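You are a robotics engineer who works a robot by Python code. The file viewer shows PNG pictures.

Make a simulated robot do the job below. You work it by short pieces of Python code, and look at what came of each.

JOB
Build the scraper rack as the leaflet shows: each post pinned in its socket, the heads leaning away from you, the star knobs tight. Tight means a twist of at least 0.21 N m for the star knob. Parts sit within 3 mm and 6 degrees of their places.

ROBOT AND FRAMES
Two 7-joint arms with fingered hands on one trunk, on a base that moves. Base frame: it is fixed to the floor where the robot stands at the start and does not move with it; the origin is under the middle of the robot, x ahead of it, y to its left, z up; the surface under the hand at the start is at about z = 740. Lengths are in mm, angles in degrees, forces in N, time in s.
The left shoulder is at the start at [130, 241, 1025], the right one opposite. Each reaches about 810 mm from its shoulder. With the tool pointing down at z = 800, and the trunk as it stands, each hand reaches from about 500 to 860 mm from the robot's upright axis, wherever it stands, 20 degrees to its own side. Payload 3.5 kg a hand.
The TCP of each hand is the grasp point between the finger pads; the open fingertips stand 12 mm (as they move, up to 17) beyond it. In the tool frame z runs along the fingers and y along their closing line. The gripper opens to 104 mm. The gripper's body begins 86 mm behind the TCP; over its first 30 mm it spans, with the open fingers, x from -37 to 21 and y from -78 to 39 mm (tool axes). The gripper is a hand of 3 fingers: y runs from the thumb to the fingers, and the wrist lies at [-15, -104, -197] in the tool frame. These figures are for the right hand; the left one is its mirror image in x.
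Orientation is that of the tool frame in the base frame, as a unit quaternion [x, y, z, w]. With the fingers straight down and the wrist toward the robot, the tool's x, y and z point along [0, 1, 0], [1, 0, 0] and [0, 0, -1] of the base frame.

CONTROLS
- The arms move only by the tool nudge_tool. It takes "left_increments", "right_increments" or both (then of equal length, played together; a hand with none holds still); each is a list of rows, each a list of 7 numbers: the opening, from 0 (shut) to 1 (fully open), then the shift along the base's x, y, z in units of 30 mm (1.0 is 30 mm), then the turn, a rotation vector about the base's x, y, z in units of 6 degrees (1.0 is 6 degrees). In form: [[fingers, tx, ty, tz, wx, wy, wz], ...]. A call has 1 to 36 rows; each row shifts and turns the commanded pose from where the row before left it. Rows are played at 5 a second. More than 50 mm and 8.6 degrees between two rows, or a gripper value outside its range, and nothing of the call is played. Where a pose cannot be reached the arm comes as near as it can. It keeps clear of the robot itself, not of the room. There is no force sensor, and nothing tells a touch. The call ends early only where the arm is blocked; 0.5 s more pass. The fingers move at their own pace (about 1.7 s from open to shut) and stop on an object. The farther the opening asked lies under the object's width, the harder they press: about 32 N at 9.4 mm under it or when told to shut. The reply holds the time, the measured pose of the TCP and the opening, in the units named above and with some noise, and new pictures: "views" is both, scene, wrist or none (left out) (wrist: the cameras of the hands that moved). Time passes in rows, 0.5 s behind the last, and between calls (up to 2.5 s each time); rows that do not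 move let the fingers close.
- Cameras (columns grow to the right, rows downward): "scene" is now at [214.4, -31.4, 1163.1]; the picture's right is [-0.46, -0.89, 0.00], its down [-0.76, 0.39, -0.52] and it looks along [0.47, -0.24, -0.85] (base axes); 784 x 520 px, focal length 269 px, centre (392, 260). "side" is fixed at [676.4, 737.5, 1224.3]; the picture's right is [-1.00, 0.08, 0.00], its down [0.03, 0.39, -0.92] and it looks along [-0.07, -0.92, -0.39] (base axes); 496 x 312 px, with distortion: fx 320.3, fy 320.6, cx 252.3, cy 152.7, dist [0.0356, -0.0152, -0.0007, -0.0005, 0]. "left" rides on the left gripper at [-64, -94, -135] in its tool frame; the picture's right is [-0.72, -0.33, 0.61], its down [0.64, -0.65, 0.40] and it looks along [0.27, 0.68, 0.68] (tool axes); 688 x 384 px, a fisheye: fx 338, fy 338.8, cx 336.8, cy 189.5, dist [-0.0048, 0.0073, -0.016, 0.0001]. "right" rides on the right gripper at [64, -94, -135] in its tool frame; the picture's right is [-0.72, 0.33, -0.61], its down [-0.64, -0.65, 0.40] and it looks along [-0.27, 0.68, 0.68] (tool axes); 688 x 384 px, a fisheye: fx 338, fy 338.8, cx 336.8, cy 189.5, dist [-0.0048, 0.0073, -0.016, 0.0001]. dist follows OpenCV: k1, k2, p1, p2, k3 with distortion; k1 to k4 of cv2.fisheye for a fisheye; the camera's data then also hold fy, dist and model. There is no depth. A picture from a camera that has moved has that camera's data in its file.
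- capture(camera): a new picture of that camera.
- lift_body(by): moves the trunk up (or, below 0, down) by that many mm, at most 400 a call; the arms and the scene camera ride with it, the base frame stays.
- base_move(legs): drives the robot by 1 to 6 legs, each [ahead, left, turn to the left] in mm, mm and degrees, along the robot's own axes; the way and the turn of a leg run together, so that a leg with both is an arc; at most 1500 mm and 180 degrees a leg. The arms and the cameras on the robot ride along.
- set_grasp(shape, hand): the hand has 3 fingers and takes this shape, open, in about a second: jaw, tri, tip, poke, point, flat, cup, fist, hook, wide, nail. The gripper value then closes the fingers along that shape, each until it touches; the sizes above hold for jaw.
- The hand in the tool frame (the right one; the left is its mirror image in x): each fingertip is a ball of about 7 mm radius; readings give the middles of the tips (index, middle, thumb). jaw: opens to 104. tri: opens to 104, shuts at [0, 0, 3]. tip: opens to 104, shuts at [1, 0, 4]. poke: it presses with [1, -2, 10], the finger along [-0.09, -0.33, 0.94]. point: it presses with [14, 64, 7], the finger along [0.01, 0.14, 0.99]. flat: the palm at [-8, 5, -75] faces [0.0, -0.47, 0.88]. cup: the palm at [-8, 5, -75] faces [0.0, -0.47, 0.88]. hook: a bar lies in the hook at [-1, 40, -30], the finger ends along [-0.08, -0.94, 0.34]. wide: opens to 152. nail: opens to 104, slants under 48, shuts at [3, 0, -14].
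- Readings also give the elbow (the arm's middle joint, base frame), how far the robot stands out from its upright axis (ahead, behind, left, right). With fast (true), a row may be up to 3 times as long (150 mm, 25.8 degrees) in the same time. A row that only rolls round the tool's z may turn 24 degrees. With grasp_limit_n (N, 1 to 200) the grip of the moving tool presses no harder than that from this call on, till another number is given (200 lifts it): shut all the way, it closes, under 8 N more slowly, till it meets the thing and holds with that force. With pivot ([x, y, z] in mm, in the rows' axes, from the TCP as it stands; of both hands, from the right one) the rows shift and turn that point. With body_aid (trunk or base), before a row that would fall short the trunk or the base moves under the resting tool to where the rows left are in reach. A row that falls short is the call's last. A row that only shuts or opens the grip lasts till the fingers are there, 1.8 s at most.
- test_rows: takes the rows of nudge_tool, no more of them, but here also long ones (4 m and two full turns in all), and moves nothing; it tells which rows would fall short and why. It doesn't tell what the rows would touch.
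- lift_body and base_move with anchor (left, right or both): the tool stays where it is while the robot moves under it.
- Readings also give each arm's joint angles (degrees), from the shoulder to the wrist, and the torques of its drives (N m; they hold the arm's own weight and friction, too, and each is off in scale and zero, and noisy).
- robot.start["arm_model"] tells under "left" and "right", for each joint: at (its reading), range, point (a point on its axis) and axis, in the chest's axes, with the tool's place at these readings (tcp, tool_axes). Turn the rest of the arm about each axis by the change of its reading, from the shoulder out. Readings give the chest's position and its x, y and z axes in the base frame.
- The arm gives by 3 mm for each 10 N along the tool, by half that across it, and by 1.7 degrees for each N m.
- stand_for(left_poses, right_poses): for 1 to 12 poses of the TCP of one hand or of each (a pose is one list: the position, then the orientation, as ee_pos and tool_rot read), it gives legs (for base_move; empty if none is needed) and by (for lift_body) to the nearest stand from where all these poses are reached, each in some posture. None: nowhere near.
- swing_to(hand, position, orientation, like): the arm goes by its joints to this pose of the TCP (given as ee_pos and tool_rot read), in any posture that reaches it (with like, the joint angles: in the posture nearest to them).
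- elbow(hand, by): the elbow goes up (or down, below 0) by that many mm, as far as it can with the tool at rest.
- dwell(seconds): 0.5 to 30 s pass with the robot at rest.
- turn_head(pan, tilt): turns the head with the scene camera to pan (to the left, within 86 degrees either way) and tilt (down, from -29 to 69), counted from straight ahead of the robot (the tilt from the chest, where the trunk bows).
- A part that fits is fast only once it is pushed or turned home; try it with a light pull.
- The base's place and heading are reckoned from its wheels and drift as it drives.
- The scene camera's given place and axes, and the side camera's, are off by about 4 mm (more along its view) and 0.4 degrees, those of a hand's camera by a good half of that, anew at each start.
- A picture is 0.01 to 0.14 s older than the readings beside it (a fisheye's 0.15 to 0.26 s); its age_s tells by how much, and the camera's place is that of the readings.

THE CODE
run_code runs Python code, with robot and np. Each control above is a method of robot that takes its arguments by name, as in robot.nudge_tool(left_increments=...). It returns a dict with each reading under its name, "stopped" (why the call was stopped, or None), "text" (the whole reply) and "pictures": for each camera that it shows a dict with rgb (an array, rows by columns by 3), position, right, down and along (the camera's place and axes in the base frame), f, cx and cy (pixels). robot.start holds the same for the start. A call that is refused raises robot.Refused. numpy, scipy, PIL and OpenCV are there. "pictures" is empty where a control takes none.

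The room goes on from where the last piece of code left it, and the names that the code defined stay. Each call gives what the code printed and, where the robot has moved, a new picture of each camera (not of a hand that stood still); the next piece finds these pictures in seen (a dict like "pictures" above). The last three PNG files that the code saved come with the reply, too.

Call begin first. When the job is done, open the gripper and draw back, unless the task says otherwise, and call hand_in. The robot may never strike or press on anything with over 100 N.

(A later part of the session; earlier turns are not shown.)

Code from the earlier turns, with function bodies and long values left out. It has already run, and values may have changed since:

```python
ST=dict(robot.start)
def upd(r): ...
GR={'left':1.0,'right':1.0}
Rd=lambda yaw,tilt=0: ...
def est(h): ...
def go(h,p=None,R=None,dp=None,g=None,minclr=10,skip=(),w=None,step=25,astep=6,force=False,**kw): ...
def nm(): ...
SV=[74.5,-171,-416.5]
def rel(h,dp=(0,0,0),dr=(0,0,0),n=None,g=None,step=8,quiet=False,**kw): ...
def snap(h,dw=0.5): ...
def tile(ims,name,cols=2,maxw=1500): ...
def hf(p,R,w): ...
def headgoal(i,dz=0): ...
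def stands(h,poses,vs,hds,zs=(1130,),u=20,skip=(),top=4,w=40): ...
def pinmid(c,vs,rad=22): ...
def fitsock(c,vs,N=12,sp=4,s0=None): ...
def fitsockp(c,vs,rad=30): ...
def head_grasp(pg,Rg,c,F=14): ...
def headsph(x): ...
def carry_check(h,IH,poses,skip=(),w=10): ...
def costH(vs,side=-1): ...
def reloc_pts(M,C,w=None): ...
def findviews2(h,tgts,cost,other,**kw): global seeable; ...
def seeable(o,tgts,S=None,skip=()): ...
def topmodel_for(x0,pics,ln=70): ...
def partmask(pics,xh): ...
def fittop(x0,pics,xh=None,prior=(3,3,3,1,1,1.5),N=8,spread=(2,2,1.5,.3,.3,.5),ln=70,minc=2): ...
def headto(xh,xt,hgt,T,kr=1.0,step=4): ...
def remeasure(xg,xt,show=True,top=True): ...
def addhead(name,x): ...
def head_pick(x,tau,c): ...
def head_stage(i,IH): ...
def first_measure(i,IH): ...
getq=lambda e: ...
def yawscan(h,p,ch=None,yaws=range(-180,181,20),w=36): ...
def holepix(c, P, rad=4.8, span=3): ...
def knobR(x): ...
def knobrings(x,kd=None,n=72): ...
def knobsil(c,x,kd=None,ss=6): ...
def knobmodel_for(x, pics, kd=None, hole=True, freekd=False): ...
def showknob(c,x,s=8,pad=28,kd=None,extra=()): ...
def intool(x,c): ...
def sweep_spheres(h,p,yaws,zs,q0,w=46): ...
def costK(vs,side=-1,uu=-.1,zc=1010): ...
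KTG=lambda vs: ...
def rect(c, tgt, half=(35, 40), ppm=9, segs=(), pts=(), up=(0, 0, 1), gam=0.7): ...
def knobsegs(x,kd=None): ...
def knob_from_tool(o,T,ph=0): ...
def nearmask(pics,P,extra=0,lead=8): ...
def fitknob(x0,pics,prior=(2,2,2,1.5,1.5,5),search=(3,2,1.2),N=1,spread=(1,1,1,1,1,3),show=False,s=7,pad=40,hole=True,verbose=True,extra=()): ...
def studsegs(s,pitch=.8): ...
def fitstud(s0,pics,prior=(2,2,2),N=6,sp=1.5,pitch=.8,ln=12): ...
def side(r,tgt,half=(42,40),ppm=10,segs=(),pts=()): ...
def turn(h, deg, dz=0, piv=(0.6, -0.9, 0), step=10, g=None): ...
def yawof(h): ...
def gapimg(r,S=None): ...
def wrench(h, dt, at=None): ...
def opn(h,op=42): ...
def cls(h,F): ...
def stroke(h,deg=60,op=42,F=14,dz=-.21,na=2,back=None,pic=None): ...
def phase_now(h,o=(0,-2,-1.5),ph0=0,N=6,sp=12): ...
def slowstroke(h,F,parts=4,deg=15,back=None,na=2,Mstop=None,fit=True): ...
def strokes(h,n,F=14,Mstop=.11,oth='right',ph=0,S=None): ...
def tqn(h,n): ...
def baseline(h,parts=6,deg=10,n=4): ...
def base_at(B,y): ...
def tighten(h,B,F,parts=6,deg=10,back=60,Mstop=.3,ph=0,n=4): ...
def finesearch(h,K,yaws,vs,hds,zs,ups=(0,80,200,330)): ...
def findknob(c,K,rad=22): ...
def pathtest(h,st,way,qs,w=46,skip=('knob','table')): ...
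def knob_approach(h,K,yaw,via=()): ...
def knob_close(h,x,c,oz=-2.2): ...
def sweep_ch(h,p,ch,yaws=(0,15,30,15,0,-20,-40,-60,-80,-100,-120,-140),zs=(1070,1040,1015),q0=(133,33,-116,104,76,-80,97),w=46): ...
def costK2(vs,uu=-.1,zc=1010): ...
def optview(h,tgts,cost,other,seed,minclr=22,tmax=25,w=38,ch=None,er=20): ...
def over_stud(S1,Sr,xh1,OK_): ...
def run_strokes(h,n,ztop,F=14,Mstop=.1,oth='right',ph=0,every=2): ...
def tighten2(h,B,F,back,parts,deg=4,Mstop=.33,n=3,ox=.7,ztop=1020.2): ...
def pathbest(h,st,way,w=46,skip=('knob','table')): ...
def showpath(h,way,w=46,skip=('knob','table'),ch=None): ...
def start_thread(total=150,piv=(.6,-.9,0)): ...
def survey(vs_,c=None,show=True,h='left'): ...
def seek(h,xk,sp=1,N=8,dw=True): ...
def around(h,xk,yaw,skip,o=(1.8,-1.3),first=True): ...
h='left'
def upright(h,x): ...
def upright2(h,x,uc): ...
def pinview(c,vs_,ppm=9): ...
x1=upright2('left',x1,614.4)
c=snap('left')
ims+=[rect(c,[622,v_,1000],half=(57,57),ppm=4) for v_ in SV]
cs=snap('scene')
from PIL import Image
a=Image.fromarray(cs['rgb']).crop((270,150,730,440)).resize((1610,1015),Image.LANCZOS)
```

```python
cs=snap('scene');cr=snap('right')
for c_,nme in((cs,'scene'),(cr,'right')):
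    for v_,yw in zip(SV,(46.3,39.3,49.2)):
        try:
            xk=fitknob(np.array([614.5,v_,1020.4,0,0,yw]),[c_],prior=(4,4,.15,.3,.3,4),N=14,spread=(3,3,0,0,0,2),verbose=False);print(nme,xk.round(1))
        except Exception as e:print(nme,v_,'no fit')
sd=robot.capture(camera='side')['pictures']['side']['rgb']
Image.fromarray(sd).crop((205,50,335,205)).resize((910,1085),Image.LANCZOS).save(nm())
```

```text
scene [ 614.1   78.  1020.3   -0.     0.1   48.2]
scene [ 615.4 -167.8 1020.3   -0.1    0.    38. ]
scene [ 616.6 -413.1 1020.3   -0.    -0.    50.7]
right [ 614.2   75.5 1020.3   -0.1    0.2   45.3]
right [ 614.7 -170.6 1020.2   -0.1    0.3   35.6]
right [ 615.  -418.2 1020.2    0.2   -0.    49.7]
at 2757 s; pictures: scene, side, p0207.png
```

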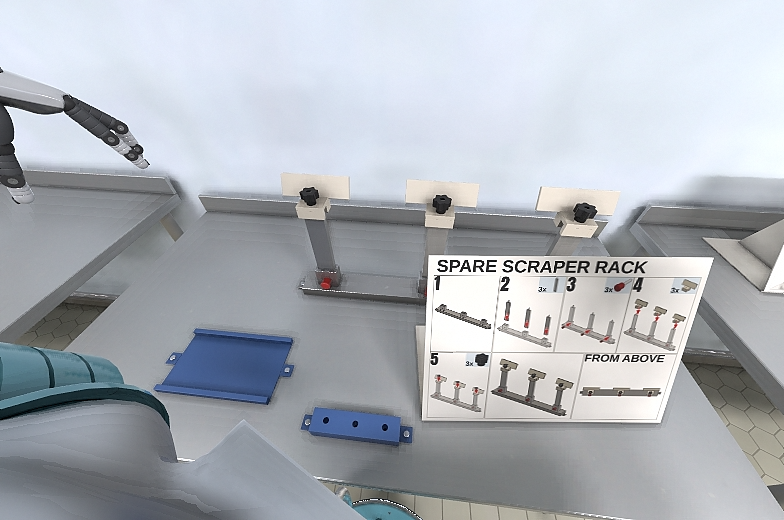

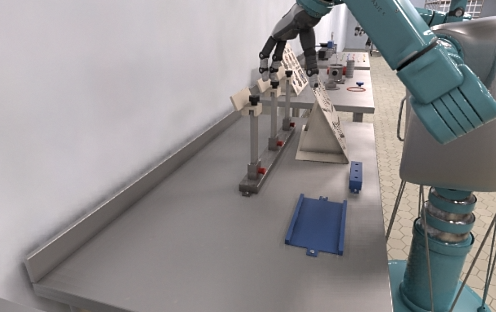

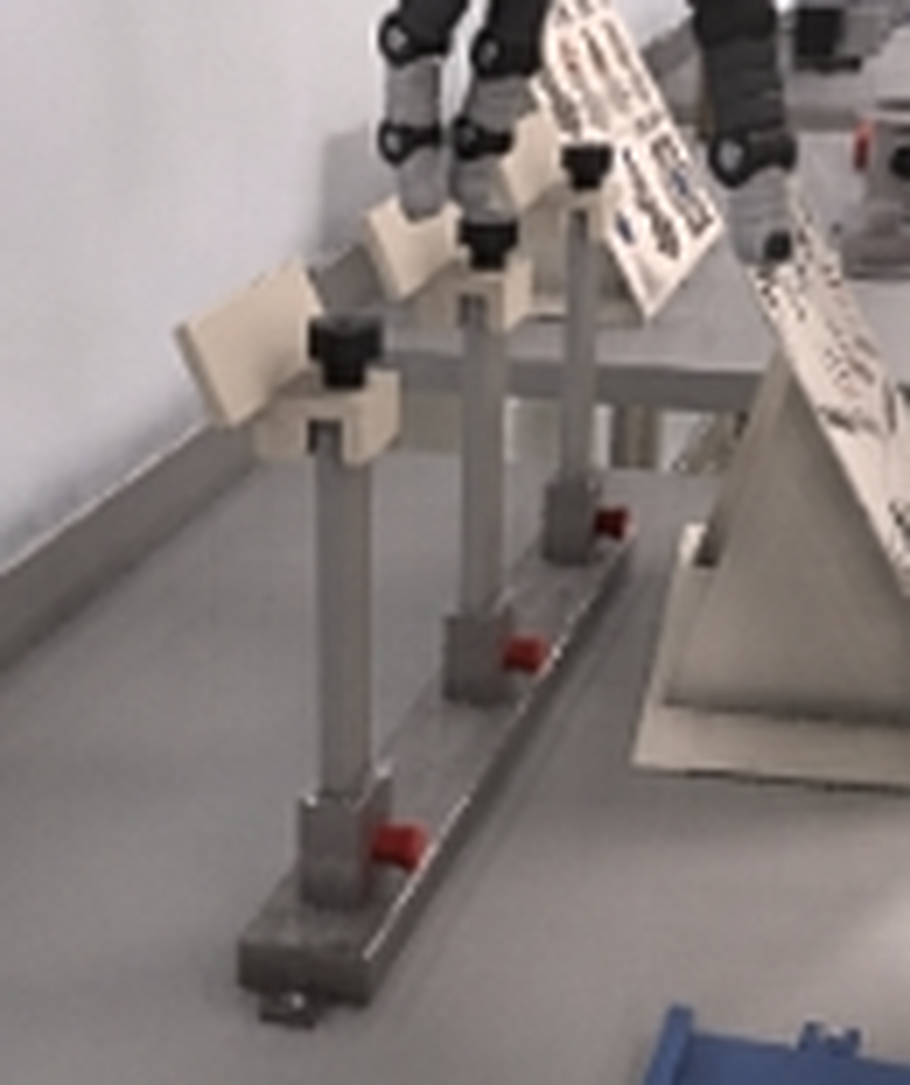

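Request:
hand_in()

```text
Handed in.
```

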